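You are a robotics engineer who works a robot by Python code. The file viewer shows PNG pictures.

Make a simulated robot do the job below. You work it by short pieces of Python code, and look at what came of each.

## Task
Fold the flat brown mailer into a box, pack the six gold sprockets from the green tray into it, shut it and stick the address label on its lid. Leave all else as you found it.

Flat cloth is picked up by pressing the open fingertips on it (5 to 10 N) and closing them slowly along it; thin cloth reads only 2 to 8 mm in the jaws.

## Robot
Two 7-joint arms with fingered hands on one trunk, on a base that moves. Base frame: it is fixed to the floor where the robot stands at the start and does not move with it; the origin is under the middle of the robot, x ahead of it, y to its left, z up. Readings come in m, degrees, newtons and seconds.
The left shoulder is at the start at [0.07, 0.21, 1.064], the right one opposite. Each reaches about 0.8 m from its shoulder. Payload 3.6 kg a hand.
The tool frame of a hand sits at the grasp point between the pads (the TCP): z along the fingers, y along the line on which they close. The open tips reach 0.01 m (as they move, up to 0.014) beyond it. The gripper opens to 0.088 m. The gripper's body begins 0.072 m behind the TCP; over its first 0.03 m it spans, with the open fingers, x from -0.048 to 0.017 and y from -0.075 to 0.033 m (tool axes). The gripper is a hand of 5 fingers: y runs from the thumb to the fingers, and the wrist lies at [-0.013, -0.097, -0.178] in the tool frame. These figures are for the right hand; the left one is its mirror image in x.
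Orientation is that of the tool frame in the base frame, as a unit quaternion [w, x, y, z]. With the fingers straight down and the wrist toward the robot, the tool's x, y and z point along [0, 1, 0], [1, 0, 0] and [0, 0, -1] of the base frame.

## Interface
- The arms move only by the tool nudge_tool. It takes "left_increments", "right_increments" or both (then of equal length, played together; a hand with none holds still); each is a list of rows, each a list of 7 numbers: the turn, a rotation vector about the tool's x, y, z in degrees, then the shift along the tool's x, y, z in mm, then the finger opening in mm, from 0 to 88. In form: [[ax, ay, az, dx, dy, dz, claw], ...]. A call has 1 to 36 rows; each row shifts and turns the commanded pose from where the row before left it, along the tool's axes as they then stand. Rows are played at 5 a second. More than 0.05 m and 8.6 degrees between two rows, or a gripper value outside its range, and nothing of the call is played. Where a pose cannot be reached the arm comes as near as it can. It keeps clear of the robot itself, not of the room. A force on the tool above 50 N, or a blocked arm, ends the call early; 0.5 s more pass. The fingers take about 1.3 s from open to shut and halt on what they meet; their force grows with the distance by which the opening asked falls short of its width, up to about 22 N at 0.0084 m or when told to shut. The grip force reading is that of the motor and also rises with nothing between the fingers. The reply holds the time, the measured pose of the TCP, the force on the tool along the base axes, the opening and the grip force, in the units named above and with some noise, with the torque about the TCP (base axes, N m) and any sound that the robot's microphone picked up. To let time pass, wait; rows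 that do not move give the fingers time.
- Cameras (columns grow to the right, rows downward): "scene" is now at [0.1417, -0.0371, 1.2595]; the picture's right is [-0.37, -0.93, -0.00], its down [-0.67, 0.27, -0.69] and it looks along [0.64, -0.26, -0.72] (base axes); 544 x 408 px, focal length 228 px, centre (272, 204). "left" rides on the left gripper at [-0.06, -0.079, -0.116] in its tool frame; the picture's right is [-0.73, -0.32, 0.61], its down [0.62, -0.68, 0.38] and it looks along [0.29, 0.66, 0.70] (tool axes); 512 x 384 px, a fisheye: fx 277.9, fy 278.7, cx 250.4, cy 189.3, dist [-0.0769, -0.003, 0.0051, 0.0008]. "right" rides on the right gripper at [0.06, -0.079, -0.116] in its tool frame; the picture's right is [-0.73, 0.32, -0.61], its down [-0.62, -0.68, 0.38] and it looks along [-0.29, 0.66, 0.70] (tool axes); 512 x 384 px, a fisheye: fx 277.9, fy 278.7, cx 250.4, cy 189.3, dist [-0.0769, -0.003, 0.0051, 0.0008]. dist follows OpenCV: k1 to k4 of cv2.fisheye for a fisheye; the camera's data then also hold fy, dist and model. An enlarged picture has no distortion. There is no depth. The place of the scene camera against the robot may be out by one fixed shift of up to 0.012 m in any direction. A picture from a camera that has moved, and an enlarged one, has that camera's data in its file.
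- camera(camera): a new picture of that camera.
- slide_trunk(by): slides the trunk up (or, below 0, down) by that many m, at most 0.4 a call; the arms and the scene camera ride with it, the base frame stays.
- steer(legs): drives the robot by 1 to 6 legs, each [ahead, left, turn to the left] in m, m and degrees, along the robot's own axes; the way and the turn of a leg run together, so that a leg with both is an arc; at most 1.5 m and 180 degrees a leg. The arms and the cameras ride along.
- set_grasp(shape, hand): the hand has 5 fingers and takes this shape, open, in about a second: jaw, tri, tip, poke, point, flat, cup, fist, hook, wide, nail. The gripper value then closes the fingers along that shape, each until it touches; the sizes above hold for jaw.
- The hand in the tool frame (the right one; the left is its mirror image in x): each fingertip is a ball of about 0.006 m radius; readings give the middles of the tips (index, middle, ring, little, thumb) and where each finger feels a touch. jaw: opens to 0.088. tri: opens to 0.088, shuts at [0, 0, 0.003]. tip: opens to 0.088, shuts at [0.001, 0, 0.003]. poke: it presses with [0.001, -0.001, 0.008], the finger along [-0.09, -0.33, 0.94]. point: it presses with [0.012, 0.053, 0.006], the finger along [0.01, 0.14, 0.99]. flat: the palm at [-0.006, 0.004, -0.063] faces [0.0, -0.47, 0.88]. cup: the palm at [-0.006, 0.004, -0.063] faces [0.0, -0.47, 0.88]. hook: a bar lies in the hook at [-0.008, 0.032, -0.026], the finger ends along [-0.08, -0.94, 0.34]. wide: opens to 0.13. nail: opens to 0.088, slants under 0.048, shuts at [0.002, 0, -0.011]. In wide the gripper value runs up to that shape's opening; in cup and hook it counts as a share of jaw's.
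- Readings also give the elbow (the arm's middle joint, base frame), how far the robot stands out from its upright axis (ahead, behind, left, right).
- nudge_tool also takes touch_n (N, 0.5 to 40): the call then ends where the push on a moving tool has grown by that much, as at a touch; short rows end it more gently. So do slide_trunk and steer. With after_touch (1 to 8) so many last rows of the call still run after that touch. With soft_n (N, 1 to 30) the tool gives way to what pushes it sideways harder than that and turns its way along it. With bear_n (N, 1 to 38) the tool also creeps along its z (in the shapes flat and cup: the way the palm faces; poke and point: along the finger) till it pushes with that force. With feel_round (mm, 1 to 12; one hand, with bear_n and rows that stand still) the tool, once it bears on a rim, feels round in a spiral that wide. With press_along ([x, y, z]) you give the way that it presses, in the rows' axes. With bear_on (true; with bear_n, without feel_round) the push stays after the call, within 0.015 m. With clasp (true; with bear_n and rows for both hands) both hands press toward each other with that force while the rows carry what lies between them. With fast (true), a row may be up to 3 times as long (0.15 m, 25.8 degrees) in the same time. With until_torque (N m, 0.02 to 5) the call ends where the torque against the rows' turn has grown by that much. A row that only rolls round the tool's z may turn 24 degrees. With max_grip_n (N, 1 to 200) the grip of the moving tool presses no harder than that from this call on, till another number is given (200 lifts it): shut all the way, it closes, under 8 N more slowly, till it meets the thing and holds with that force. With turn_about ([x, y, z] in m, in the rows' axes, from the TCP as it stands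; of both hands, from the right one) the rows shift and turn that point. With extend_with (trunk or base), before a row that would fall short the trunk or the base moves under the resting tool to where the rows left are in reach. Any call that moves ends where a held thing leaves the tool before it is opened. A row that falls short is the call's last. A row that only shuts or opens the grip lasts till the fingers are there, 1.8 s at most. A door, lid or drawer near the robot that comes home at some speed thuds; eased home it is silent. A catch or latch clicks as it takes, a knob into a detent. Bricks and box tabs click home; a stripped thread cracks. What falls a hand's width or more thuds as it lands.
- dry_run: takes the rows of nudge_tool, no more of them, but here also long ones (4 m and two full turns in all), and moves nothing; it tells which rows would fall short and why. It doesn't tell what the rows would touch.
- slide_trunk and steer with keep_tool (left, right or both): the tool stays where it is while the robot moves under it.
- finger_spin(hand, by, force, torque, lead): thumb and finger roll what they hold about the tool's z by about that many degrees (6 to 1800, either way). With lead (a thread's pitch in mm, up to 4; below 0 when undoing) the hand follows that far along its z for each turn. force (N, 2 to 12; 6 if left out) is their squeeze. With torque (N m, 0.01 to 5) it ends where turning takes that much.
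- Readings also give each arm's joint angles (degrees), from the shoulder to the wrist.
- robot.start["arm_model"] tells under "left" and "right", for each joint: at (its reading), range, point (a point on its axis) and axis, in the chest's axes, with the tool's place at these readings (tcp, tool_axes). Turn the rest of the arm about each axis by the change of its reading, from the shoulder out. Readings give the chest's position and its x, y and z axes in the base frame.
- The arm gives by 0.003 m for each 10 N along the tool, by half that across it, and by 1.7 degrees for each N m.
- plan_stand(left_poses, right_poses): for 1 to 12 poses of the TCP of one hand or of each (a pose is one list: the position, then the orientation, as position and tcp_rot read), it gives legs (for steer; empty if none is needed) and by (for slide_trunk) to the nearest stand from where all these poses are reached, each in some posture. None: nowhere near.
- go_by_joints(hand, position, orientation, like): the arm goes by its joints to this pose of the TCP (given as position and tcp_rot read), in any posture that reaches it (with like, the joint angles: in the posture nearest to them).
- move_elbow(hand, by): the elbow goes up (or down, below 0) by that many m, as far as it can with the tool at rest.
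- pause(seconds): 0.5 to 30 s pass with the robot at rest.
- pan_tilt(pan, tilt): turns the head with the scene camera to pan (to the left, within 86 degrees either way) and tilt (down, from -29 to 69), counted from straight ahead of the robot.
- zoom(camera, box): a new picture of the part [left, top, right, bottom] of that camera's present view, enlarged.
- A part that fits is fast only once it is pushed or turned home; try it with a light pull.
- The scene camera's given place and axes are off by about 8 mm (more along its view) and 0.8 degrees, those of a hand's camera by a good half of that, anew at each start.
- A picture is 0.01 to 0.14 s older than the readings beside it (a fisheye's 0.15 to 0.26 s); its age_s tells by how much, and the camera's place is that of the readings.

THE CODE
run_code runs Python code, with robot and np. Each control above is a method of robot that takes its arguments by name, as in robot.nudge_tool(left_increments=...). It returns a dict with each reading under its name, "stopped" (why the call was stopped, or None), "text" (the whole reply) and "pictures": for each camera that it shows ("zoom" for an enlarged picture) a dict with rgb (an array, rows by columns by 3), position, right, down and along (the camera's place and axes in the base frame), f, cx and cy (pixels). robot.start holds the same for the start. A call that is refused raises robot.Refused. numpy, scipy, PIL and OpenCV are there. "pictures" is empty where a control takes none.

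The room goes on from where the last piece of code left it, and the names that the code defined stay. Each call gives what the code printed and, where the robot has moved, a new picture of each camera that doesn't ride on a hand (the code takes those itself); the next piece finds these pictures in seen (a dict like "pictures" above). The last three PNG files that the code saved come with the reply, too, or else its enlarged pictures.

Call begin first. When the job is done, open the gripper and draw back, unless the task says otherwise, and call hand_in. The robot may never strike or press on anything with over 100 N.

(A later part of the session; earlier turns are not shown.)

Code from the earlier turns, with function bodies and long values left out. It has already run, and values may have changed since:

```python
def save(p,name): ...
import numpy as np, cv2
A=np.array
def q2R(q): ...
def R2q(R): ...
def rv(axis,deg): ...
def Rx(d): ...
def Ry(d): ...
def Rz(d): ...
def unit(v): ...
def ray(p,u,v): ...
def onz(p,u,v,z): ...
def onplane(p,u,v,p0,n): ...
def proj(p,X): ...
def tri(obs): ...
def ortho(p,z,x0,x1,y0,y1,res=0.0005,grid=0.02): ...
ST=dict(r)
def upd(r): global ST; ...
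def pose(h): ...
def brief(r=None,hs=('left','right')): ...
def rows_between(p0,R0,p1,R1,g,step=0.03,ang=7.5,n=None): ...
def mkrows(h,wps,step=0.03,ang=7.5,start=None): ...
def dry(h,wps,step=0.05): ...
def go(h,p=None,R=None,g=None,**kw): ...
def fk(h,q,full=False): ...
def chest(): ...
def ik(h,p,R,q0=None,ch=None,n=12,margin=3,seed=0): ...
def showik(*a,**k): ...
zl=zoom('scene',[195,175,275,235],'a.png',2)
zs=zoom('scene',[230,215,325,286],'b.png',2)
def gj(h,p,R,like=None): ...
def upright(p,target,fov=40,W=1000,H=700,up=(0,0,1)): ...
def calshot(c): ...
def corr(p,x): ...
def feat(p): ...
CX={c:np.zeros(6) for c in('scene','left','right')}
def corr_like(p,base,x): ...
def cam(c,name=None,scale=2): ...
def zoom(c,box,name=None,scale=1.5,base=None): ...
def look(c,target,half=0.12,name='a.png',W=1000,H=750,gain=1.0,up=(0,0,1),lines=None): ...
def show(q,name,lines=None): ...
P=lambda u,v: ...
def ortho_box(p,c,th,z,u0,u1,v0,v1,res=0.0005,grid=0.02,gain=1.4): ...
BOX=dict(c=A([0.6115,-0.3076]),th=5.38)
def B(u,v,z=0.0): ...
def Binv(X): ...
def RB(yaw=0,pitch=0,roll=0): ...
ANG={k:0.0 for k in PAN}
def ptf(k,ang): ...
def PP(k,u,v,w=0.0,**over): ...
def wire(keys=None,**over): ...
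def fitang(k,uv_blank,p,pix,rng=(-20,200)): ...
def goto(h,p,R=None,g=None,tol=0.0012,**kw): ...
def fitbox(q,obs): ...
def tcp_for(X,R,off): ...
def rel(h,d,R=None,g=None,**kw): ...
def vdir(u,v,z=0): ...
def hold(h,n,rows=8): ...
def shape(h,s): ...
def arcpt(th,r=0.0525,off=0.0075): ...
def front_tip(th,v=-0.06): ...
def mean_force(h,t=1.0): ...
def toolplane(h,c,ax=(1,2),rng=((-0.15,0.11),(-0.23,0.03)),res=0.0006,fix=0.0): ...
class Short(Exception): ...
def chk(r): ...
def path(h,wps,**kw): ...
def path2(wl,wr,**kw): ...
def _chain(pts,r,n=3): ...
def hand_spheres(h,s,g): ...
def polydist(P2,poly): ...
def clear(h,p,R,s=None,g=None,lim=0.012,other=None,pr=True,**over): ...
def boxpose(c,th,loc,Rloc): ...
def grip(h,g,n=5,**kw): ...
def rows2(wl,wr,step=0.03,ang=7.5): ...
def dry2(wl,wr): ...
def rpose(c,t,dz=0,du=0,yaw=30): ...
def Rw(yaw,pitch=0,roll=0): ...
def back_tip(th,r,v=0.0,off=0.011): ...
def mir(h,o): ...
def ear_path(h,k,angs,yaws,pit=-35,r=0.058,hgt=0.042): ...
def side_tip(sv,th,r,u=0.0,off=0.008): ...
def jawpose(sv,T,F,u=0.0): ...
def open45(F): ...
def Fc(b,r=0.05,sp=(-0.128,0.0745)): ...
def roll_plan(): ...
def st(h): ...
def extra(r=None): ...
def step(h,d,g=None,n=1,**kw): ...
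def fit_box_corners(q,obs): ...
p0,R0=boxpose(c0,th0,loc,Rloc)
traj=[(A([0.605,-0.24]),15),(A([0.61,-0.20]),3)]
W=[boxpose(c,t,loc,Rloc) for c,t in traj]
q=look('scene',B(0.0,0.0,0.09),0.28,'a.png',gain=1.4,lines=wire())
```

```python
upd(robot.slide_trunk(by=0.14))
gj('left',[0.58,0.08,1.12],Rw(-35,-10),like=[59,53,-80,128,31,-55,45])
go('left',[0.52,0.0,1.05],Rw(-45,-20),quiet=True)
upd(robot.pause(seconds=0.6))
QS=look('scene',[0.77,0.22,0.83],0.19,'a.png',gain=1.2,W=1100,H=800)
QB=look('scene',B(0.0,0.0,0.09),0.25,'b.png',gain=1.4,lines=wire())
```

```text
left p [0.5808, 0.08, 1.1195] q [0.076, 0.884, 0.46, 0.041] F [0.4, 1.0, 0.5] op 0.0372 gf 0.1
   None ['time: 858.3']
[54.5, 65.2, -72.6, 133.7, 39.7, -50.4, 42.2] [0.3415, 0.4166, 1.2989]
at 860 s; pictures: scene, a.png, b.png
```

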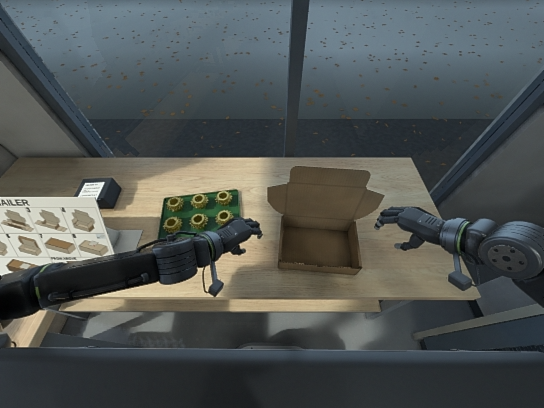

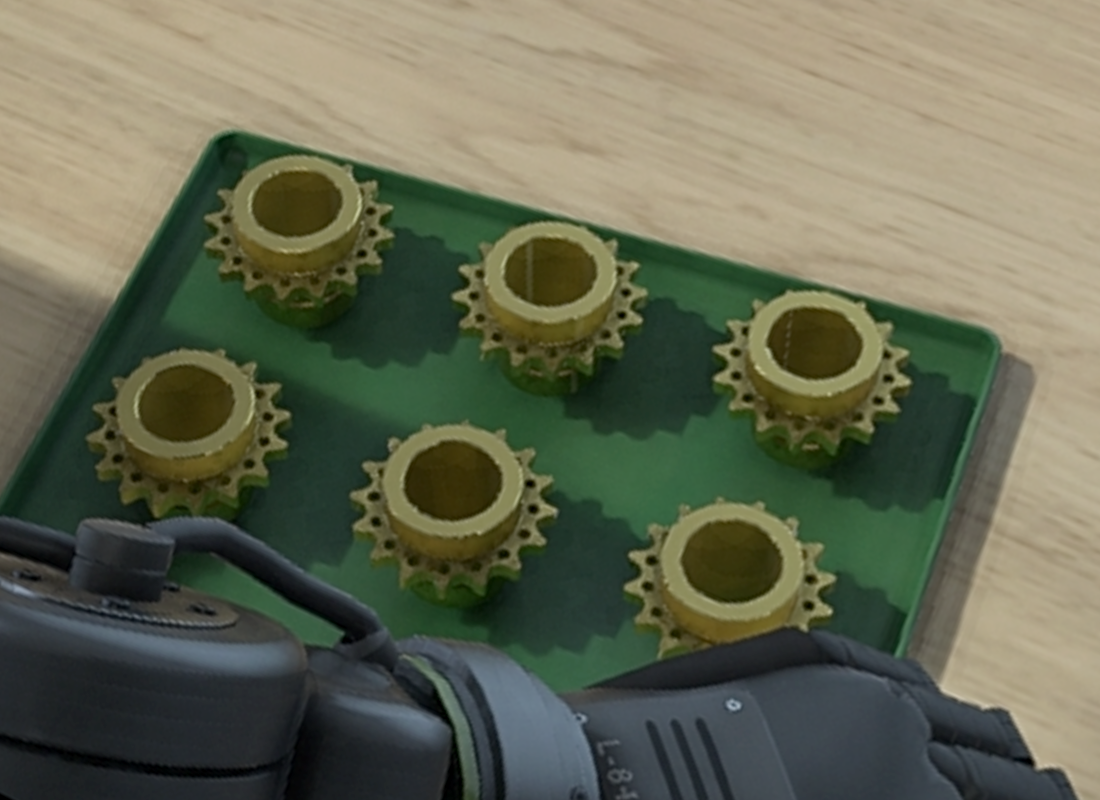

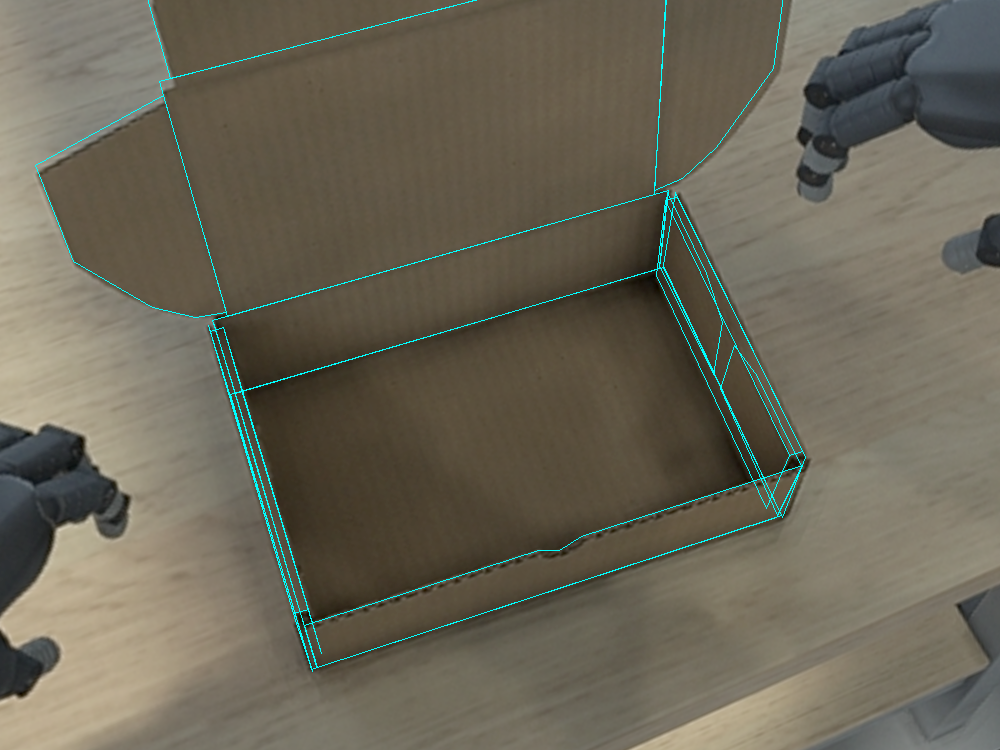

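```python
zsc=corr(zs,CX['scene'])
a=[(297,202),(550,270),(815,342),(186,402),(453,480),(731,560)]
b=[(405,180),(602,260),(813,347),(277,316),(481,407),(703,503)]
SP=[]
for p1,p2 in zip(a,b):
    X,e=tri([(QS,*p1),(zsc,p2[0]/2,p2[1]/2)]); print(X,np.round(A(e)*1000,1)); SP.append(X)
z=np.mean([x[2] for x in SP]); print(z)
print('hub',np.linalg.norm(onz(QS,384,480,z)-onz(QS,522,480,z)),'bore',np.linalg.norm(onz(QS,404,480,z)-onz(QS,502,480,z)),'teeth',np.linalg.norm(onz(QS,351,497,z-0.014)-onz(QS,557,514,z-0.014)))
go('left',[0.60,0.22,1.03],Rw(-10,-10),quiet=True)
upd(robot.slide_trunk(by=-0.13)); brief(hs=('left',))
QL=look('left',[0.76,0.17,0.84],0.13,'a.png',gain=1.2,W=1100,H=800)
```

```text
[0.8064 0.345  0.8303] [0.7 0.7]
[0.8233 0.2486 0.829 ] [0.7 0.7]
[0.8367 0.1504 0.8314] [0.3 0.3]
[0.7101 0.3299 0.8292] [0.9 0.9]
[0.7244 0.2316 0.8311] [0.8 0.8]
[0.7388 0.1341 0.8338] [1. 1.]
0.8308155395347373
hub 0.046558802027114064 bore 0.033063497091718685 teeth 0.07082706888197451
left p [0.603, 0.2208, 0.9026] q [0.065, 0.764, 0.64, 0.055] F [0.2, -0.6, 0.4] op 0.0372 gf 0.1
   None ['time: 864.7']
at 865 s; pictures: scene, a.png
```

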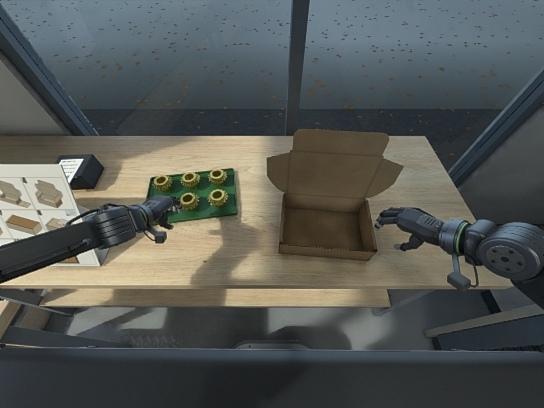

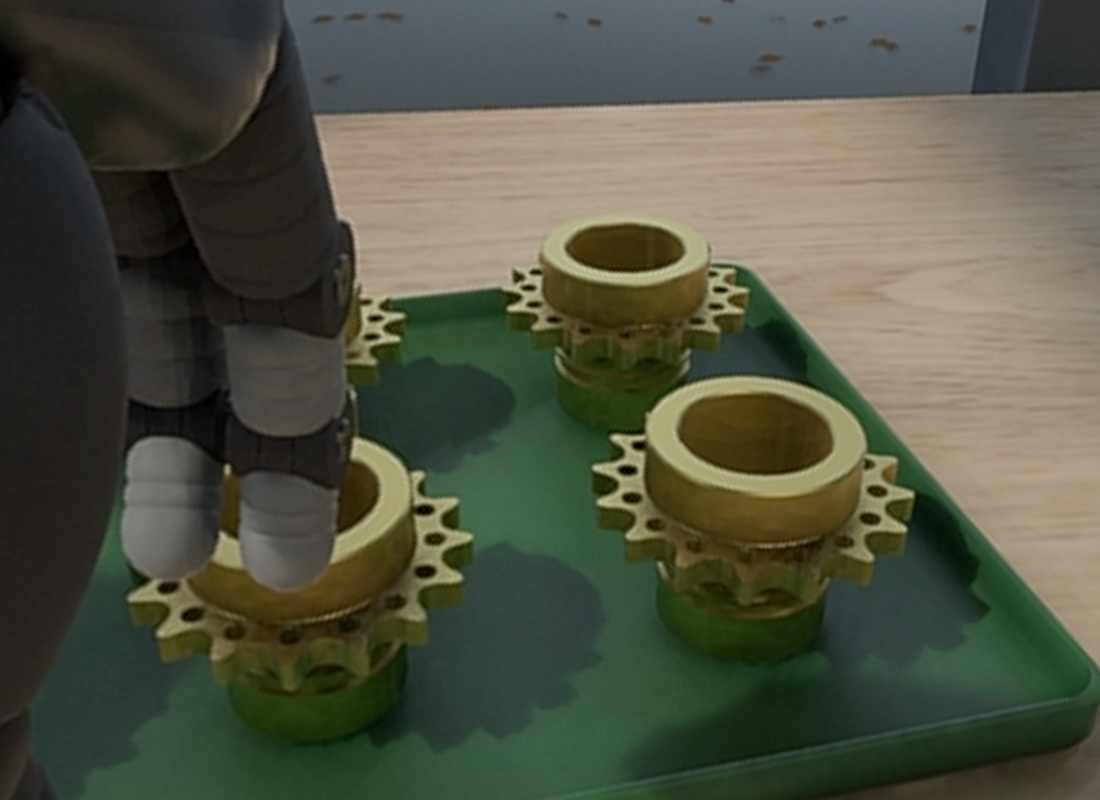

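```python
X1,e1=tri([(QS,731,560),(QL,755,432)]); X2,e2=tri([(QS,815,342),(QL,624,248)]); print(X1,e1,X2,e2)
ZS=(X1[2]+X2[2])/2
SP=[onz(QS,*p1,ZS) for p1 in a]; print(A(SP))
print('hub',np.linalg.norm(onz(QS,384,480,ZS)-onz(QS,522,480,ZS)),'teeth',np.linalg.norm(onz(QS,351,497,ZS-0.014)-onz(QS,557,514,ZS-0.014)))
n=unit(np.r_[(A(QL['position'])-X1)[:2],0])
for nm,px,rr in [('hub top front',(757,496),0.0225),('hub bottom front',(754,543),0.0225),('tooth top front',(748,579),0.034),('tooth bottom',(748,603),0.034),('foot front',(742,661),0.02)]:
    print(nm,onplane(QL,*px,X1+n*rr,n))
print('hub L',np.linalg.norm(onplane(QL,644,432,X1,n)-onplane(QL,866,436,X1,n)),'teeth L',np.linalg.norm(onplane(QL,594,490,X1,n)-onplane(QL,915,497,X1,n)),'foot',np.linalg.norm(onplane(QL,656,610,X1,n)-onplane(QL,826,612,X1,n)))
```

```text
[0.7263 0.1295 0.851 ] [0.0005394834093605754, 0.0005394834093604943] [0.8216 0.145  0.8504] [0.0001487702020259141, 0.00014877020202600237]
[[0.7907 0.3341 0.8507]
 [0.8062 0.2399 0.8507]
 [0.8214 0.145  0.8507]
 [0.6964 0.319  0.8507]
 [0.7115 0.2242 0.8507]
 [0.7269 0.13   0.8507]]
hub 0.04531019762011804 teeth 0.06896283144528877
hub top front [0.704  0.1334 0.85  ]
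hub bottom front [0.704  0.1331 0.8384]
tooth top front [0.693  0.1366 0.8383]
tooth bottom [0.6929 0.1362 0.8323]
foot front [0.7064 0.1324 0.8044]
hub L 0.04654723930134375 teeth L 0.06925719319638834 foot 0.03908369671883008
at 865 s; pictures: none, as the robot has not moved
```

```python
ANG.update(F=86,K=87,lid=-3)
SLOT=[(0.041,-0.074),(0.041,0.0),(0.041,0.074),(-0.032,-0.074),(-0.032,0.0),(-0.032,0.074)]
for s in SLOT:
    out=[]
    for yaw in range(-90,31,15):
        R=RB(yaw,0); m=9
        for g in (46,58):
            for dz in (0,0.03,0.06):
                o=clear('left',B(s[0],s[1],0.048+dz),R,'tri',g,lim=0.03,pr=False)
                m=min([m]+list(o.values()))
        out.append('%d:%d'%(yaw,min(m,0.03)*1000))
    print(s,' '.join(out))
```

```text
(0.041, -0.074) -90:1 -75:-1 -60:-3 -45:-3 -30:0 -15:0 0:0 15:0 30:3
(0.041, 0.0) -90:1 -75:-1 -60:-3 -45:-3 -30:0 -15:0 0:0 15:0 30:3
(0.041, 0.074) -90:1 -75:-1 -60:-3 -45:-3 -30:0 -15:0 0:0 15:0 30:3
(-0.032, -0.074) -90:3 -75:3 -60:5 -45:10 -30:15 -15:13 0:12 15:14 30:17
(-0.032, 0.0) -90:30 -75:30 -60:27 -45:21 -30:15 -15:13 0:12 15:14 30:17
(-0.032, 0.074) -90:6 -75:8 -60:12 -45:17 -30:14 -15:11 0:9 15:5 30:3
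at 865 s; pictures: none, as the robot has not moved
```

```python
shape('left','tri'); grip('left',64,3); print(ST['left_fingertips'])
SLOT=[(0.037,-0.074),(0.037,0.0),(0.037,0.074),(-0.036,-0.074),(-0.036,0.0),(-0.036,0.074)]
HUB=[0.001,0,0]
def pickpose(i,yaw,dz=0): R=Rw(yaw,0); return tcp_for([SP[i][0],SP[i][1],0.8485+dz],R,HUB),R
def slotpose(j,yaw,dz=0): R=RB(yaw,0); return tcp_for(B(SLOT[j][0],SLOT[j][1],0.048+dz),R,HUB),R
for i in range(6):
    print('pick',i,end=' '); dry('left',[pickpose(i,-10,0.06),pickpose(i,-10)])
for j in range(6):
    print('slot',j,end=' '); dry('left',[([0.56,0.05,0.945],Rw(-20)),(B(-0.04,0.05,0.145),RB(-20)),slotpose(j,-20,0.097),slotpose(j,-20)])
```

```text
left p [0.6029, 0.2194, 0.8995] q [0.065, 0.764, 0.64, 0.055] F [-0.5, 1.3, 0.2] op 0.0653 gf 0.1
   None ['time: 867.2', "left joints allow a turn about the tool's z of: [20.0, -40.0]"]
None
[[-0.0069, 0.0378, 0.0031], [0.0086, 0.0371, 0.0034], [0.0208, -0.006, -0.0453], [0.0306, -0.0076, -0.0521], [0.0, -0.0382, 0.0025]]
pick 0 every row is in reach
left fingertips at the last pose, as now bent (base frame): [[0.826, 0.322, 0.848], [0.828, 0.336, 0.847], [0.787, 0.357, 0.897], [0.788, 0.367, 0.903], [0.751, 0.342, 0.848]]
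pick 1 every row is in reach
left fingertips at the last pose, as now bent (base frame): [[0.842, 0.227, 0.848], [0.843, 0.242, 0.847], [0.803, 0.262, 0.897], [0.804, 0.272, 0.903], [0.767, 0.247, 0.848]]
pick 2 every row is in reach
left fingertips at the last pose, as now bent (base frame): [[0.858, 0.132, 0.848], [0.859, 0.147, 0.847], [0.819, 0.168, 0.897], [0.819, 0.178, 0.903], [0.783, 0.153, 0.848]]
pick 3 every row is in reach
left fingertips at the last pose, as now bent (base frame): [[0.732, 0.306, 0.848], [0.733, 0.321, 0.847], [0.693, 0.341, 0.897], [0.694, 0.351, 0.903], [0.657, 0.326, 0.847]]
pick 4 every row is in reach
left fingertips at the last pose, as now bent (base frame): [[0.747, 0.211, 0.848], [0.749, 0.226, 0.847], [0.708, 0.247, 0.897], [0.709, 0.257, 0.903], [0.672, 0.231, 0.848]]
pick 5 every row is in reach
left fingertips at the last pose, as now bent (base frame): [[0.763, 0.117, 0.848], [0.764, 0.132, 0.847], [0.724, 0.152, 0.897], [0.725, 0.162, 0.903], [0.688, 0.137, 0.848]]
slot 0 every row is in reach
left fingertips at the last pose, as now bent (base frame): [[0.681, -0.309, 0.847], [0.686, -0.295, 0.846], [0.652, -0.266, 0.896], [0.656, -0.256, 0.902], [0.614, -0.271, 0.847]]
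slot 1 every row is in reach
left fingertips at the last pose, as now bent (base frame): [[0.687, -0.235, 0.847], [0.692, -0.221, 0.846], [0.658, -0.192, 0.896], [0.661, -0.182, 0.902], [0.62, -0.197, 0.847]]
slot 2 every row is in reach
left fingertips at the last pose, as now bent (base frame): [[0.692, -0.162, 0.847], [0.698, -0.148, 0.846], [0.664, -0.118, 0.896], [0.667, -0.109, 0.902], [0.625, -0.124, 0.847]]
slot 3 every row is in reach
left fingertips at the last pose, as now bent (base frame): [[0.608, -0.304, 0.847], [0.614, -0.289, 0.846], [0.58, -0.26, 0.896], [0.583, -0.25, 0.902], [0.541, -0.265, 0.847]]
slot 4 every row is in reach
left fingertips at the last pose, as now bent (base frame): [[0.614, -0.23, 0.847], [0.619, -0.216, 0.846], [0.585, -0.186, 0.896], [0.588, -0.177, 0.902], [0.547, -0.192, 0.847]]
slot 5 every row is in reach
left fingertips at the last pose, as now bent (base frame): [[0.62, -0.156, 0.847], [0.625, -0.142, 0.846], [0.591, -0.112, 0.896], [0.594, -0.103, 0.902], [0.552, -0.118, 0.847]]
at 867 s; pictures: scene
```

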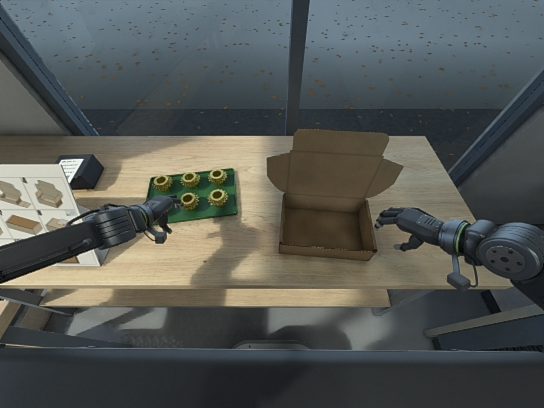

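```python
go('right',[0.52,-0.52,0.95],Rw(20,-15),quiet=True)
def pick(i,yaw=-10):
    go('left',*pickpose(i,yaw,0.055),g=64,quiet=True)
    goto('left',*pickpose(i,yaw,0.02),step=0.012)
    r=goto('left',*pickpose(i,yaw,0.0),step=0.005)
    if abs(r['left_force'][2])>4: raise Short()
    grip('left',0,5)
    step('left',[0,0,0.012],n=4); print(mean_force('left',0.6),ST['left_opening'],ST['left_wrist_torque'],extra())
pick(5)
q=look('left',SP[5]+[0,0,-0.005],0.07,'a.png',gain=1.2,W=800,H=600)
```

```text
left p [0.7256, 0.1297, 0.8679] q [0.0, 0.766, 0.643, 0.001] F [-0.3, 0.1, 0.0] op 0.0653 gf 0.2
   None ['time: 874.2', "left joints allow a turn about the tool's z of: [90.0, -40.0]"]
left p [0.727, 0.1297, 0.8486] q [0.002, 0.766, 0.643, -0.002] F [0.5, -0.1, -0.6] op 0.0653 gf 0.0
   None ['time: 875.5', "left joints allow a turn about the tool's z of: [90.0, -110.0]"]
left p [0.7272, 0.1298, 0.8485] q [0.002, 0.766, 0.643, -0.002] F [-0.9, -0.2, 1.3] op 0.0351 gf 15.4
   None ['time: 877.5', "left joints allow a turn about the tool's z of: [90.0, -110.0]"]
[[-0.006, 0.0221, 0.0026], [0.0064, 0.0224, 0.0033], None, None, [0.0003, -0.0223, 0.0033]]
[ 0.3  0.4 -3.1] 0.0348 [-0.01, -0.01, -0.03] []
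at 880 s; pictures: scene, a.png
```

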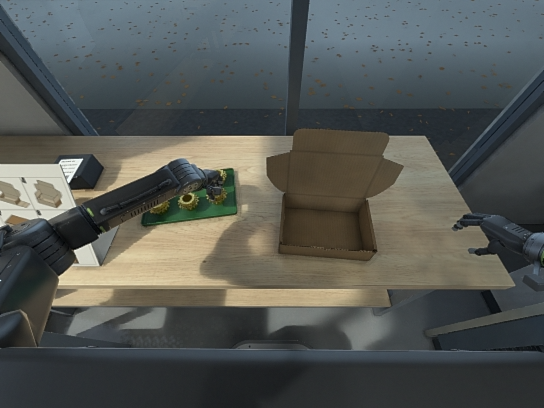

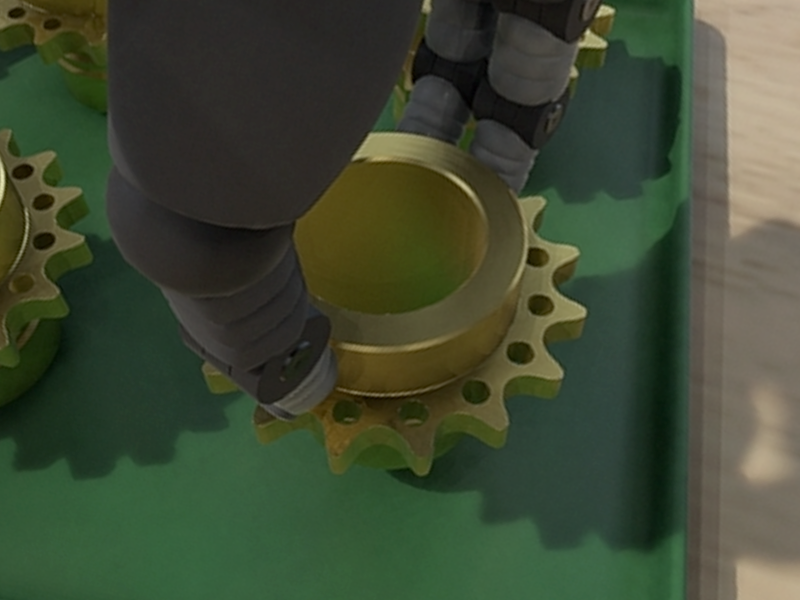

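```python
def carry(j,yaw=-15):
    p,R=pose('left')
    W=[([p[0],p[1],0.925],R),([0.60,min(p[1],0.16),0.945],Rw(-15)),([0.57,-0.02,0.945],Rw(-20)),(B(-0.04,max(SLOT[j][1],0.0)+0.03,0.145),RB(yaw)),slotpose(j,yaw,0.09)]
    path('left',W,step=0.02,quiet=True); print('carried',ST['left_opening'],ST['left_force'],extra())
    if ST['left_opening']<0.025 or ST['stopped']: raise Short()
def place(j,yaw=-15):
    goto('left',*slotpose(j,yaw,0.03),step=0.012)
    goto('left',*slotpose(j,yaw,0.006),step=0.006)
    f0=mean_force('left',0.6)[2]
    for k in range(7):
        step('left',[0,0,-0.0015]); f=mean_force('left',0.5)
        if f[2]>-0.5: break
    print('set',Binv(pose('left')[0]),f,extra())
    grip('left',55,4)
    step('left',[0,0,0.02],n=4); go('left',*slotpose(j,yaw,0.09),step=0.02,quiet=True); print(extra())
def back():
    path('left',[(B(-0.04,0.12,0.15),Rw(-20)),([0.58,0.05,0.94],Rw(-15),64)],quiet=True)
carry(4); place(4); back()
q=look('scene',B(0.0,0.0,0.04),0.18,'a.png',gain=1.4,lines=wire(['base','F','K','SL','SR']))
```

```text
carried 0.0341 [0.0, 0.3, -2.3] []
left p [0.5817, -0.2081, 0.8781] q [-0.001, 0.817, 0.577, 0.003] F [-0.3, -0.5, -3.4] op 0.0339 gf 22.1
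   None ['time: 888.8', "left joints allow a turn about the tool's z of: [50.0, -40.0]"]
left p [0.5816, -0.2074, 0.854] q [-0.004, 0.817, 0.576, -0.002] F [0.1, -1.0, -3.0] op 0.0341 gf 22.4
   None ['time: 891.4', "left joints allow a turn about the tool's z of: [50.0, -40.0]"]
set [-0.0351  0.      0.0488] [-0.2  0.4  1.3] []
left p [0.5819, -0.2081, 0.847] q [-0.004, 0.817, 0.576, -0.002] F [0.8, -0.7, 0.4] op 0.0562 gf 0.0
   None ['time: 898.1', "left joints allow a turn about the tool's z of: [50.0, -40.0]"]
None
[]
at 903 s; pictures: scene, a.png
```

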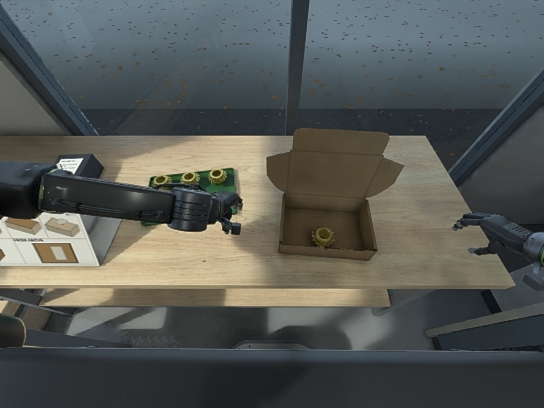

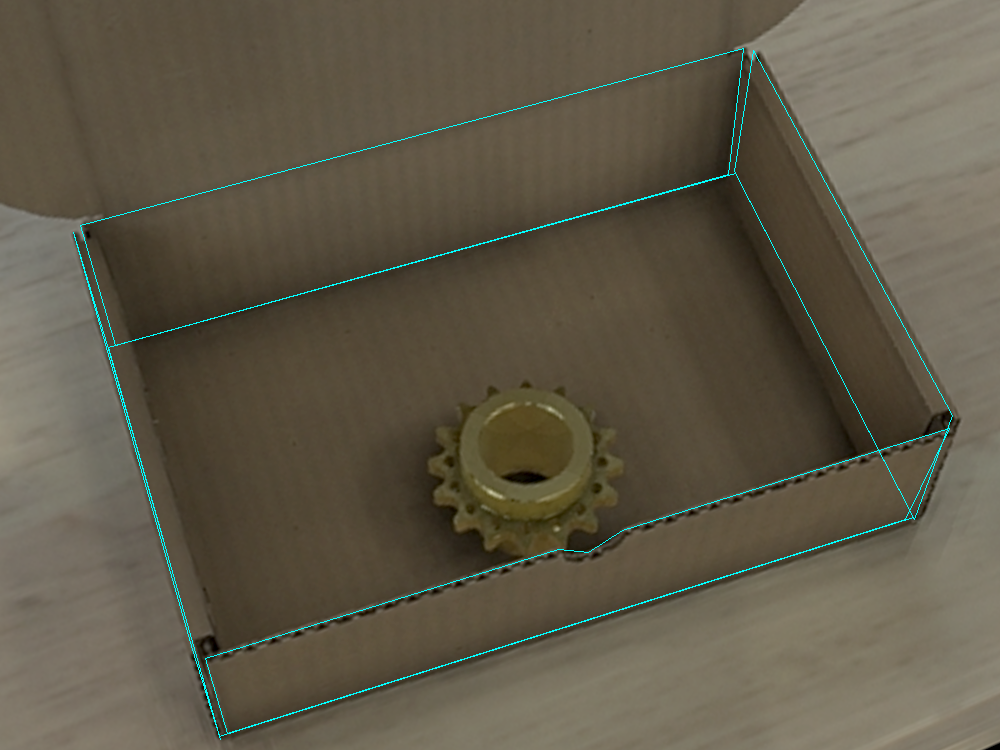

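```python
fit_box_corners(q,[((-.0855,.131,0.001),(221,738)),((-.0855,-.131,0.001),(916,520)),((.0855,-.131,.075),(757,54)),((.0855,.131,.075),(77,235)),((-.0855,-.131,.075),(956,418)),((-.0855,.131,.075),(195,652))])
print(Binv(onz(q,526,437,0.850)))
pick(4); carry(0); place(0); back()
q=look('scene',B(0.0,0.0,0.04),0.18,'a.png',gain=1.4,lines=wire(['base','F','K','SL','SR'])+[[B(*s,0.05)] for s in SLOT])
```

```text
{'c': array([ 0.617 , -0.2115]), 'th': np.float64(-4.638485606792605)} [ 1.3  3.3  0.9  2.4 -0.3 -2.1 -1.2 -2.3  0.1 -0.7 -0.7 -1.5]
[-0.0321  0.0025  0.05  ]
left p [0.7108, 0.2228, 0.8682] q [-0.002, 0.766, 0.642, 0.001] F [-0.2, 0.9, 0.1] op 0.0636 gf 0.1
   None ['time: 907.4', "left joints allow a turn about the tool's z of: [10.0, -120.0]"]
left p [0.7115, 0.2228, 0.8488] q [0.001, 0.765, 0.644, -0.003] F [-0.4, 0.1, -0.7] op 0.0636 gf 0.0
   None ['time: 908.7', "left joints allow a turn about the tool's z of: [10.0, -130.0]"]
left p [0.7121, 0.2228, 0.8495] q [0.002, 0.765, 0.644, -0.002] F [-0.1, -0.4, 1.1] op 0.0404 gf 11.4
   None ['time: 910.7', "left joints allow a turn about the tool's z of: [10.0, -130.0]"]
[[-0.0062, 0.0218, 0.0025], [0.006, 0.0231, 0.0032], None, None, [-0.0003, -0.0235, 0.0042]]
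[-0.3  0.1 -2.2] 0.0347 [-0.01, 0.0, -0.01] []
carried 0.0334 [0.3, -0.1, -3.5] []
left p [0.6472, -0.2887, 0.8791] q [-0.002, 0.818, 0.576, -0.001] F [-0.7, -0.5, -3.2] op 0.0334 gf 22.3
   None ['time: 923.7', "left joints allow a turn about the tool's z of: [60.0, 0.0]"]
left p [0.6495, -0.2913, 0.8532] q [-0.002, 0.818, 0.575, 0.0] F [-1.7, -0.5, -2.9] op 0.0339 gf 22.2
   None ['time: 926.9', "left joints allow a turn about the tool's z of: [40.0, 0.0]"]
set [ 0.0387 -0.077   0.0533] [-0.3  1.  -3.3] []
left p [0.6498, -0.2916, 0.8533] q [-0.003, 0.818, 0.575, 0.001] F [0.1, 0.1, -0.4] op 0.0559 gf 0.1
   None ['time: 936.6', "left joints allow a turn about the tool's z of: [40.0, 0.0]"]
None
[]
at 942 s; pictures: scene, a.png
```

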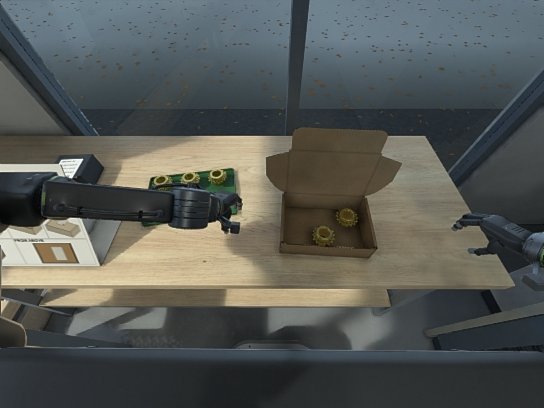

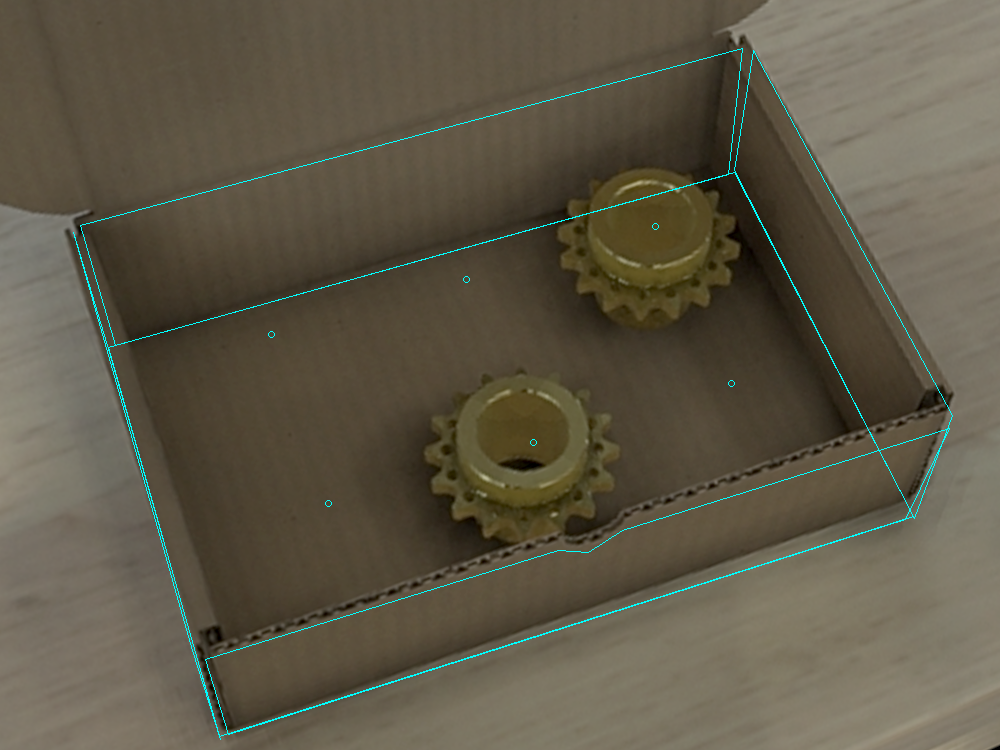

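```python
fit_box_corners(q,[((-.0855,.131,0.001),(226,733)),((-.0855,-.131,0.001),(912,501)),((.0855,-.131,.075),(744,37)),((.0855,.131,.075),(70,230)),((-.0855,-.131,.075),(950,396)),((-.0855,.131,.075),(199,645))])
print(Binv(onz(q,522,424,0.850)),Binv(onz(q,650,218,0.850)))
print(ST['left_joint angles'])
showik('left',*slotpose(3,-15),n=6); showik('left',*slotpose(3,-35),n=6);
```

```text
{'c': array([ 0.6211, -0.2125]), 'th': np.float64(-3.4302757272959163)} [ 0.7  1.   0.1  0.9 -0.7  0.3 -1.  -0.2  0.5  0.   0.2 -1.8]
[-0.0318  0.0028  0.05  ] [ 0.0355 -0.0735  0.05  ]
[81.4, 48.0, -109.2, 128.0, 30.6, -64.0, 82.8]
  q [  63.  -17. -105.   65.   30.  -66.   84.] margin 6 elbow [0.46 0.03 1.11]
  q [ 39. -18. -74.  65.   1. -72.  59.] margin 5 elbow [0.4  0.03 1.04]
  q [  68.  -19. -112.   65. -144.   63.  -90.] margin 4 elbow [0.47 0.03 1.14]
  q [ 55. -11. -93.  69.  26. -58.  55.] margin 12 elbow [0.45 0.07 1.08]
  q [  66.  -13. -107.   69. -144.   52. -113.] margin 10 elbow [0.48 0.06 1.12]
  q [  70.  -14. -113.   69.   39.  -49.   72.] margin 9 elbow [0.48 0.05 1.14]
at 942 s; pictures: none, as the robot has not moved
```

```python
SLOT=[(0.037,-0.074),(0.038,-0.002),(0.036,0.073),(-0.039,-0.075),(-0.036,0.0),(-0.038,0.074)]
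def slotpose(j,yaw,dz=0,pit=0): R=RB(yaw,pit); return tcp_for(B(SLOT[j][0],SLOT[j][1],0.048+dz),R,HUB),R
def place(j,yaw=-15,pit=0,g=54):
    goto('left',*slotpose(j,yaw,0.03,pit),step=0.012)
    goto('left',*slotpose(j,yaw,0.005,pit),step=0.006)
    for k in range(6):
        step('left',[0,0,-0.002]); f=mean_force('left',0.5)
        if f[2]>-0.5: break
    e=Binv(pose('left')[0]); print('set',e,f,extra())
    if f[2]<=-0.5 or e[2]>0.053: raise Short()
    grip('left',g,4)
    step('left',[0,0,0.02],n=4); go('left',*slotpose(j,yaw,0.09,pit),step=0.02,quiet=True); print(extra())
clear('left',*slotpose(3,-38),'tri',54,lim=0.02)
pick(2); carry(3,-38); place(3,-38); back()
q=look('scene',B(0.0,0.0,0.04),0.18,'b.png',gain=1.4,lines=wire(['base','F','K','SL','SR'])+[[B(*s,0.05)] for s in SLOT])
```

```text
left thumb-F 12, index-IR 13, index-PR 13, index-FR 18, index-SR 20
left p [0.8204, 0.1438, 0.868] q [-0.002, 0.764, 0.645, 0.001] F [0.3, 0.0, 0.4] op 0.0619 gf 0.0
   None ['time: 947.5', "left joints allow a turn about the tool's z of: [0.0, -70.0]"]
left p [0.8233, 0.144, 0.8486] q [-0.001, 0.767, 0.642, 0.002] F [0.1, -1.0, 0.7] op 0.0619 gf 0.1
   None ['time: 950.4', "left joints allow a turn about the tool's z of: [0.0, -70.0]"]
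left p [0.8215, 0.144, 0.8488] q [-0.001, 0.767, 0.641, 0.002] F [-0.7, 0.0, 0.9] op 0.0353 gf 22.5
   None ['time: 952.4', "left joints allow a turn about the tool's z of: [0.0, -70.0]"]
[[-0.0069, 0.0215, 0.0031], [0.0067, 0.0208, 0.0026], None, None, [0.0009, -0.0236, 0.0036]]
[ 0.   0.4 -2.1] 0.035 [-0.02, -0.04, 0.01] []
carried 0.033 [-0.2, 0.0, -1.9] []
left p [0.5773, -0.2858, 0.8777] q [0.0, 0.911, 0.413, 0.0] F [0.4, -0.1, -3.4] op 0.033 gf 21.7
   None ['time: 964.9', "left joints allow a turn about the tool's z of: [80.0, -40.0]"]
left p [0.5777, -0.2852, 0.8522] q [0.0, 0.911, 0.413, 0.001] F [-0.4, -1.1, -2.2] op 0.033 gf 21.6
   None ['time: 967.3', "left joints allow a turn about the tool's z of: [70.0, -30.0]"]
set [-0.0391 -0.0757  0.0493] [0.  0.9 2. ] []
left p [0.5776, -0.2857, 0.8494] q [0.0, 0.911, 0.413, 0.002] F [-0.2, 0.1, -0.4] op 0.0534 gf 0.1
   None ['time: 971.5', "left joints allow a turn about the tool's z of: [70.0, -30.0]"]
None
[]
at 977 s; pictures: scene, b.png
```

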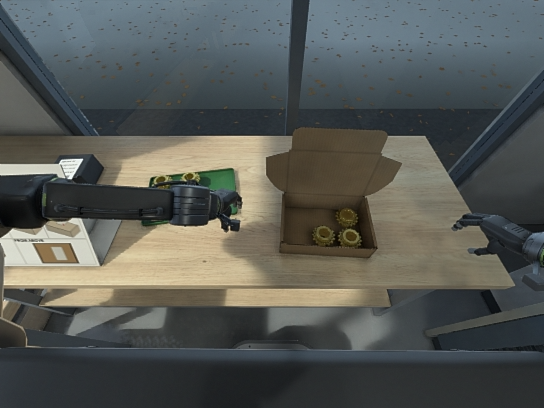

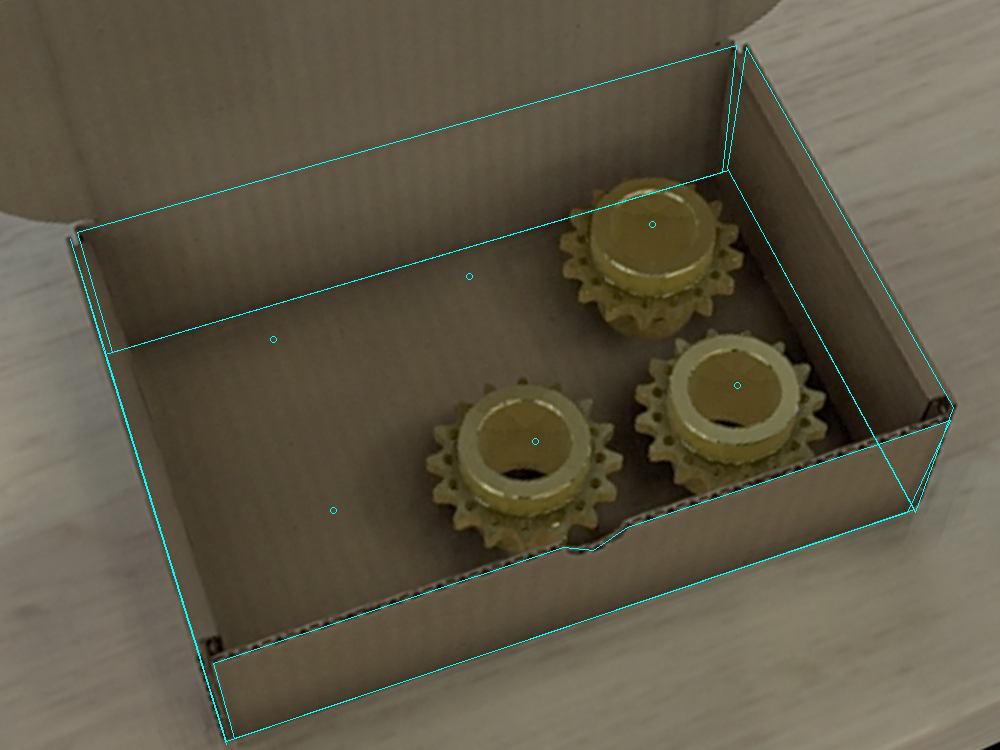

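```python
c1=Binv(onz(q,524,436,0.850)); print(c1)
R=RB(-15,0)
path('left',[(B(-0.04,0.10,0.15),R,60),(tcp_for(B(c1[0],c1[1],0.10),R,HUB),R)],quiet=True)
goto('left',tcp_for(B(c1[0],c1[1],0.068),R,HUB),R,step=0.012); goto('left',tcp_for(B(c1[0],c1[1],0.0485),R,HUB),R,step=0.005)
grip('left',0,5); step('left',[0,0,0.007],n=3)
SLOT[4]=(-0.038,0.0)
goto('left',*slotpose(4,-15,0.005),step=0.003)
for k in range(6):
    step('left',[0,0,-0.002]); f=mean_force('left',0.5)
    if f[2]>-0.5: break
print(Binv(pose('left')[0]),f)
if f[2]<=-0.5: raise Short()
grip('left',54,4); step('left',[0,0,0.02],n=4); go('left',*slotpose(4,-15,0.09),step=0.02,quiet=True); back()
SLOT[1]=(0.036,0.0)
pick(1); carry(1,-10); place(1,-10,-4,52); back()
q=look('scene',B(0.0,0.0,0.04),0.18,'b.png',gain=1.4,lines=wire(['base','F','K','SL','SR'])+[[B(*s,0.05)] for s in SLOT])
```

```text
[-0.0325  0.0031  0.05  ]
left p [0.5892, -0.2085, 0.8683] q [0.001, 0.812, 0.584, 0.002] F [-0.7, -1.6, 0.1] op 0.0609 gf 0.0
   None ['time: 980.5', "left joints allow a turn about the tool's z of: [50.0, -40.0]"]
left p [0.5883, -0.2074, 0.8488] q [0.001, 0.81, 0.587, -0.001] F [-1.0, -1.2, -1.0] op 0.0609 gf 0.1
   None ['time: 982.3', "left joints allow a turn about the tool's z of: [50.0, -40.0]"]
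left p [0.5882, -0.2073, 0.8489] q [0.003, 0.809, 0.588, -0.002] F [-0.7, 0.4, 1.6] op 0.0364 gf 21.7
   None ['time: 984.1', "left joints allow a turn about the tool's z of: [50.0, -40.0]"]
[[-0.0072, 0.0231, 0.0034], [0.0061, 0.0221, 0.0025], None, None, [-0.0002, -0.0231, 0.0023]]
left p [0.5827, -0.2104, 0.8527] q [0.001, 0.812, 0.584, -0.002] F [0.8, 0.9, -2.7] op 0.0349 gf 21.5
   None ['time: 986.7', "left joints allow a turn about the tool's z of: [50.0, -40.0]"]
[-0.0391 -0.0006  0.0479] [1.1 0.9 1.6]
left p [0.582, -0.2105, 0.8478] q [-0.002, 0.811, 0.585, 0.001] F [-0.2, -0.4, 1.5] op 0.0529 gf 0.1
   None ['time: 993.4', "left joints allow a turn about the tool's z of: [50.0, -40.0]"]
[None, [0.0081, 0.0327, 0.009], None, None, None]
left p [0.8055, 0.2392, 0.8694] q [0.0, 0.767, 0.642, -0.003] F [0.2, 0.0, 0.5] op 0.0677 gf 0.1
   None ['time: 1003.8', "left joints allow a turn about the tool's z of: [0.0, 0.0]"]
left p [0.8065, 0.2395, 0.8482] q [0.003, 0.765, 0.645, -0.001] F [-0.1, -0.4, 0.4] op 0.0677 gf 0.2
   None ['time: 1005.2', "left joints allow a turn about the tool's z of: [0.0, 0.0]"]
left p [0.8061, 0.2387, 0.8497] q [0.002, 0.765, 0.645, -0.001] F [-1.4, 0.2, 1.8] op 0.0437 gf 22.0
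   None ['time: 1007.2', "left joints allow a turn about the tool's z of: [0.0, 0.0]"]
[[-0.0058, 0.0204, 0.0028], [0.0037, 0.0319, 0.0103], None, None, [0.0002, -0.0257, 0.0038]]
[ 0.  -0.5 -2.9] 0.0335 [-0.04, -0.01, 0.0] []
carried 0.0327 [0.0, 0.4, -2.9] []
left p [0.6557, -0.2154, 0.8761] q [0.028, 0.786, 0.617, 0.02] F [-0.2, 0.2, -2.6] op 0.0327 gf 22.7
   None ['time: 1021.8', "left joints allow a turn about the tool's z of: [50.0, -40.0]"]
left p [0.6564, -0.2155, 0.8533] q [0.028, 0.783, 0.621, 0.02] F [-0.2, 0.5, -2.7] op 0.0327 gf 21.6
   None ['time: 1023.6', "left joints allow a turn about the tool's z of: [50.0, -40.0]"]
set [ 0.0356 -0.0009  0.05  ] [ 0.  -0.1  0.8] []
left p [0.656, -0.2149, 0.8488] q [0.028, 0.783, 0.621, 0.02] F [-0.3, -0.5, -0.8] op 0.0541 gf 0.1
   None ['time: 1027.7', "left joints allow a turn about the tool's z of: [50.0, -40.0]"]
None
[]
at 1033 s; pictures: scene, b.png
```

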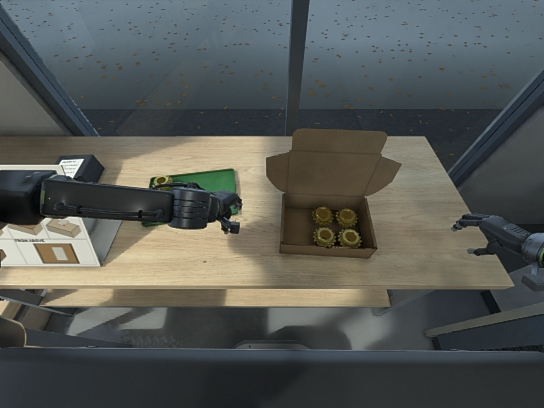

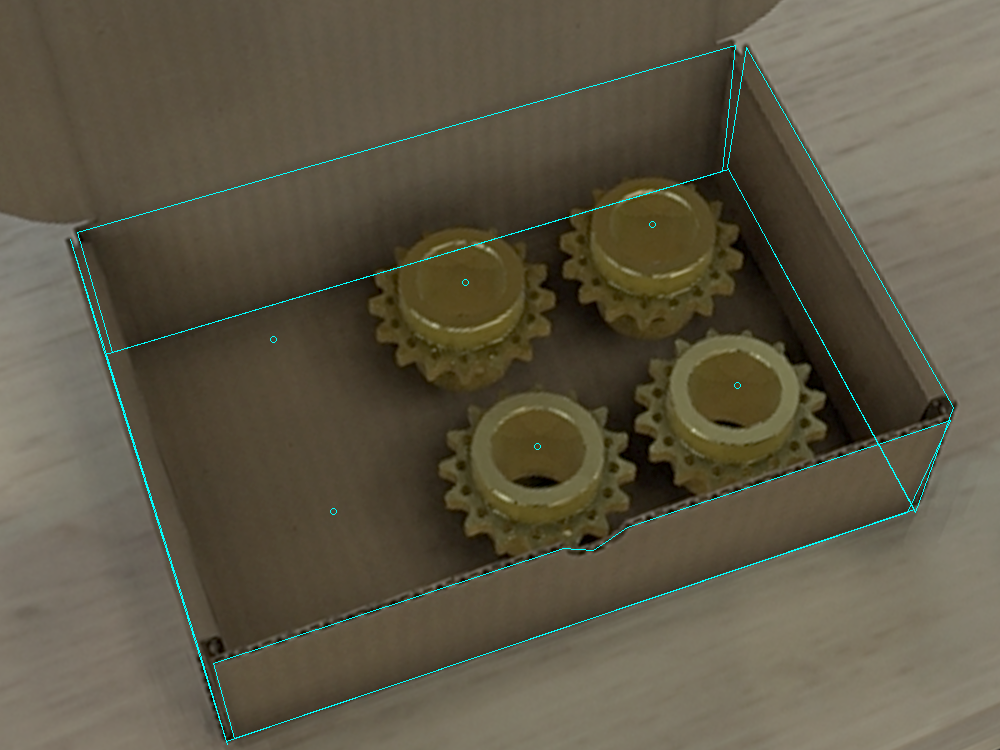

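```python
qc=look('scene',[0.56,0.50,0.92],0.25,'a.png',gain=1.2,W=900,H=700)
print(ST['left_elbow'],ST['left_joint angles'])
```

```text
[0.4327, 0.3585, 1.2154] [82.6, 47.8, -110.5, 128.0, 30.6, -63.4, 83.7]
at 1033 s; pictures: a.png
```

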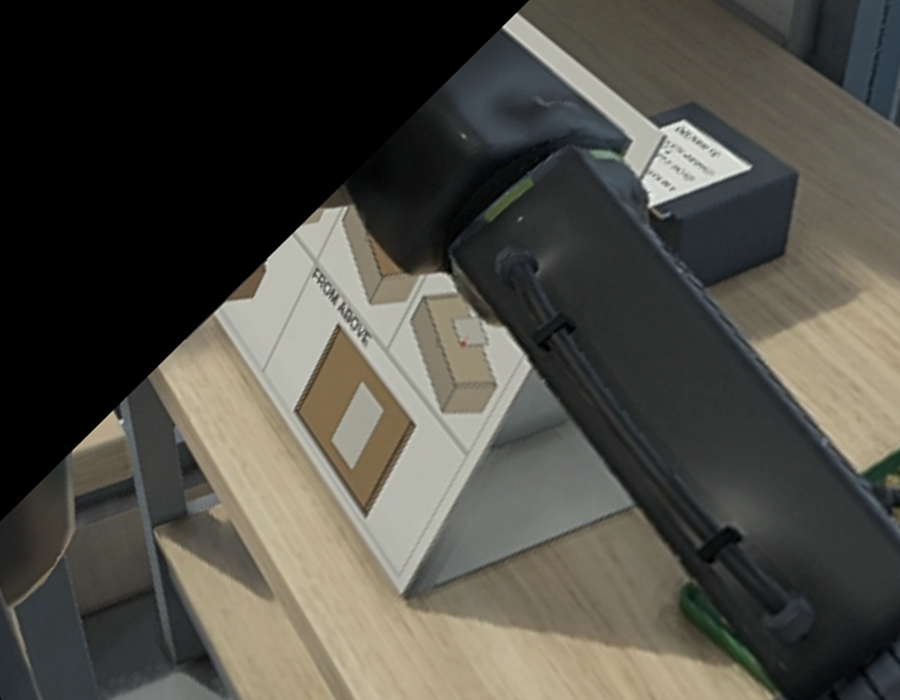

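```python
cb=onz(qc,405,596,0.8); ct,e=tri([(qc,663,134),(corr(zl,CX['scene']),378/2,315/2)]); print(cb,ct,e,onplane(qc,663,134,cb,[0,1,0]))
def pickpose(i,yaw,dz=0): R=Rw(yaw,0); return tcp_for([SP[i][0],SP[i][1],0.8495+dz],R,HUB),R
for i in (3,0):
    p,R=pickpose(i,8); print('wrist',p+R@A([0.013,-0.097,-0.178])); dry('left',[pickpose(i,8,0.055),pickpose(i,8)])
```

```text
[0.5025 0.446  0.8   ] [0.6784 0.482  1.0327] [0.0022557734551790077, 0.0022557734551789358] [0.6496 0.446  1.063 ]
wrist [0.5987 0.3173 1.0275]
every row is in reach
left fingertips at the last pose, as now bent (base frame): [[0.735, 0.318, 0.847], [0.733, 0.333, 0.848], [0.688, 0.339, 0.898], [0.685, 0.348, 0.903], [0.659, 0.314, 0.848]]
wrist [0.693  0.3325 1.0275]
every row is in reach
left fingertips at the last pose, as now bent (base frame): [[0.829, 0.333, 0.847], [0.827, 0.348, 0.848], [0.782, 0.354, 0.898], [0.78, 0.363, 0.903], [0.753, 0.329, 0.848]]
at 1033 s; pictures: scene
```

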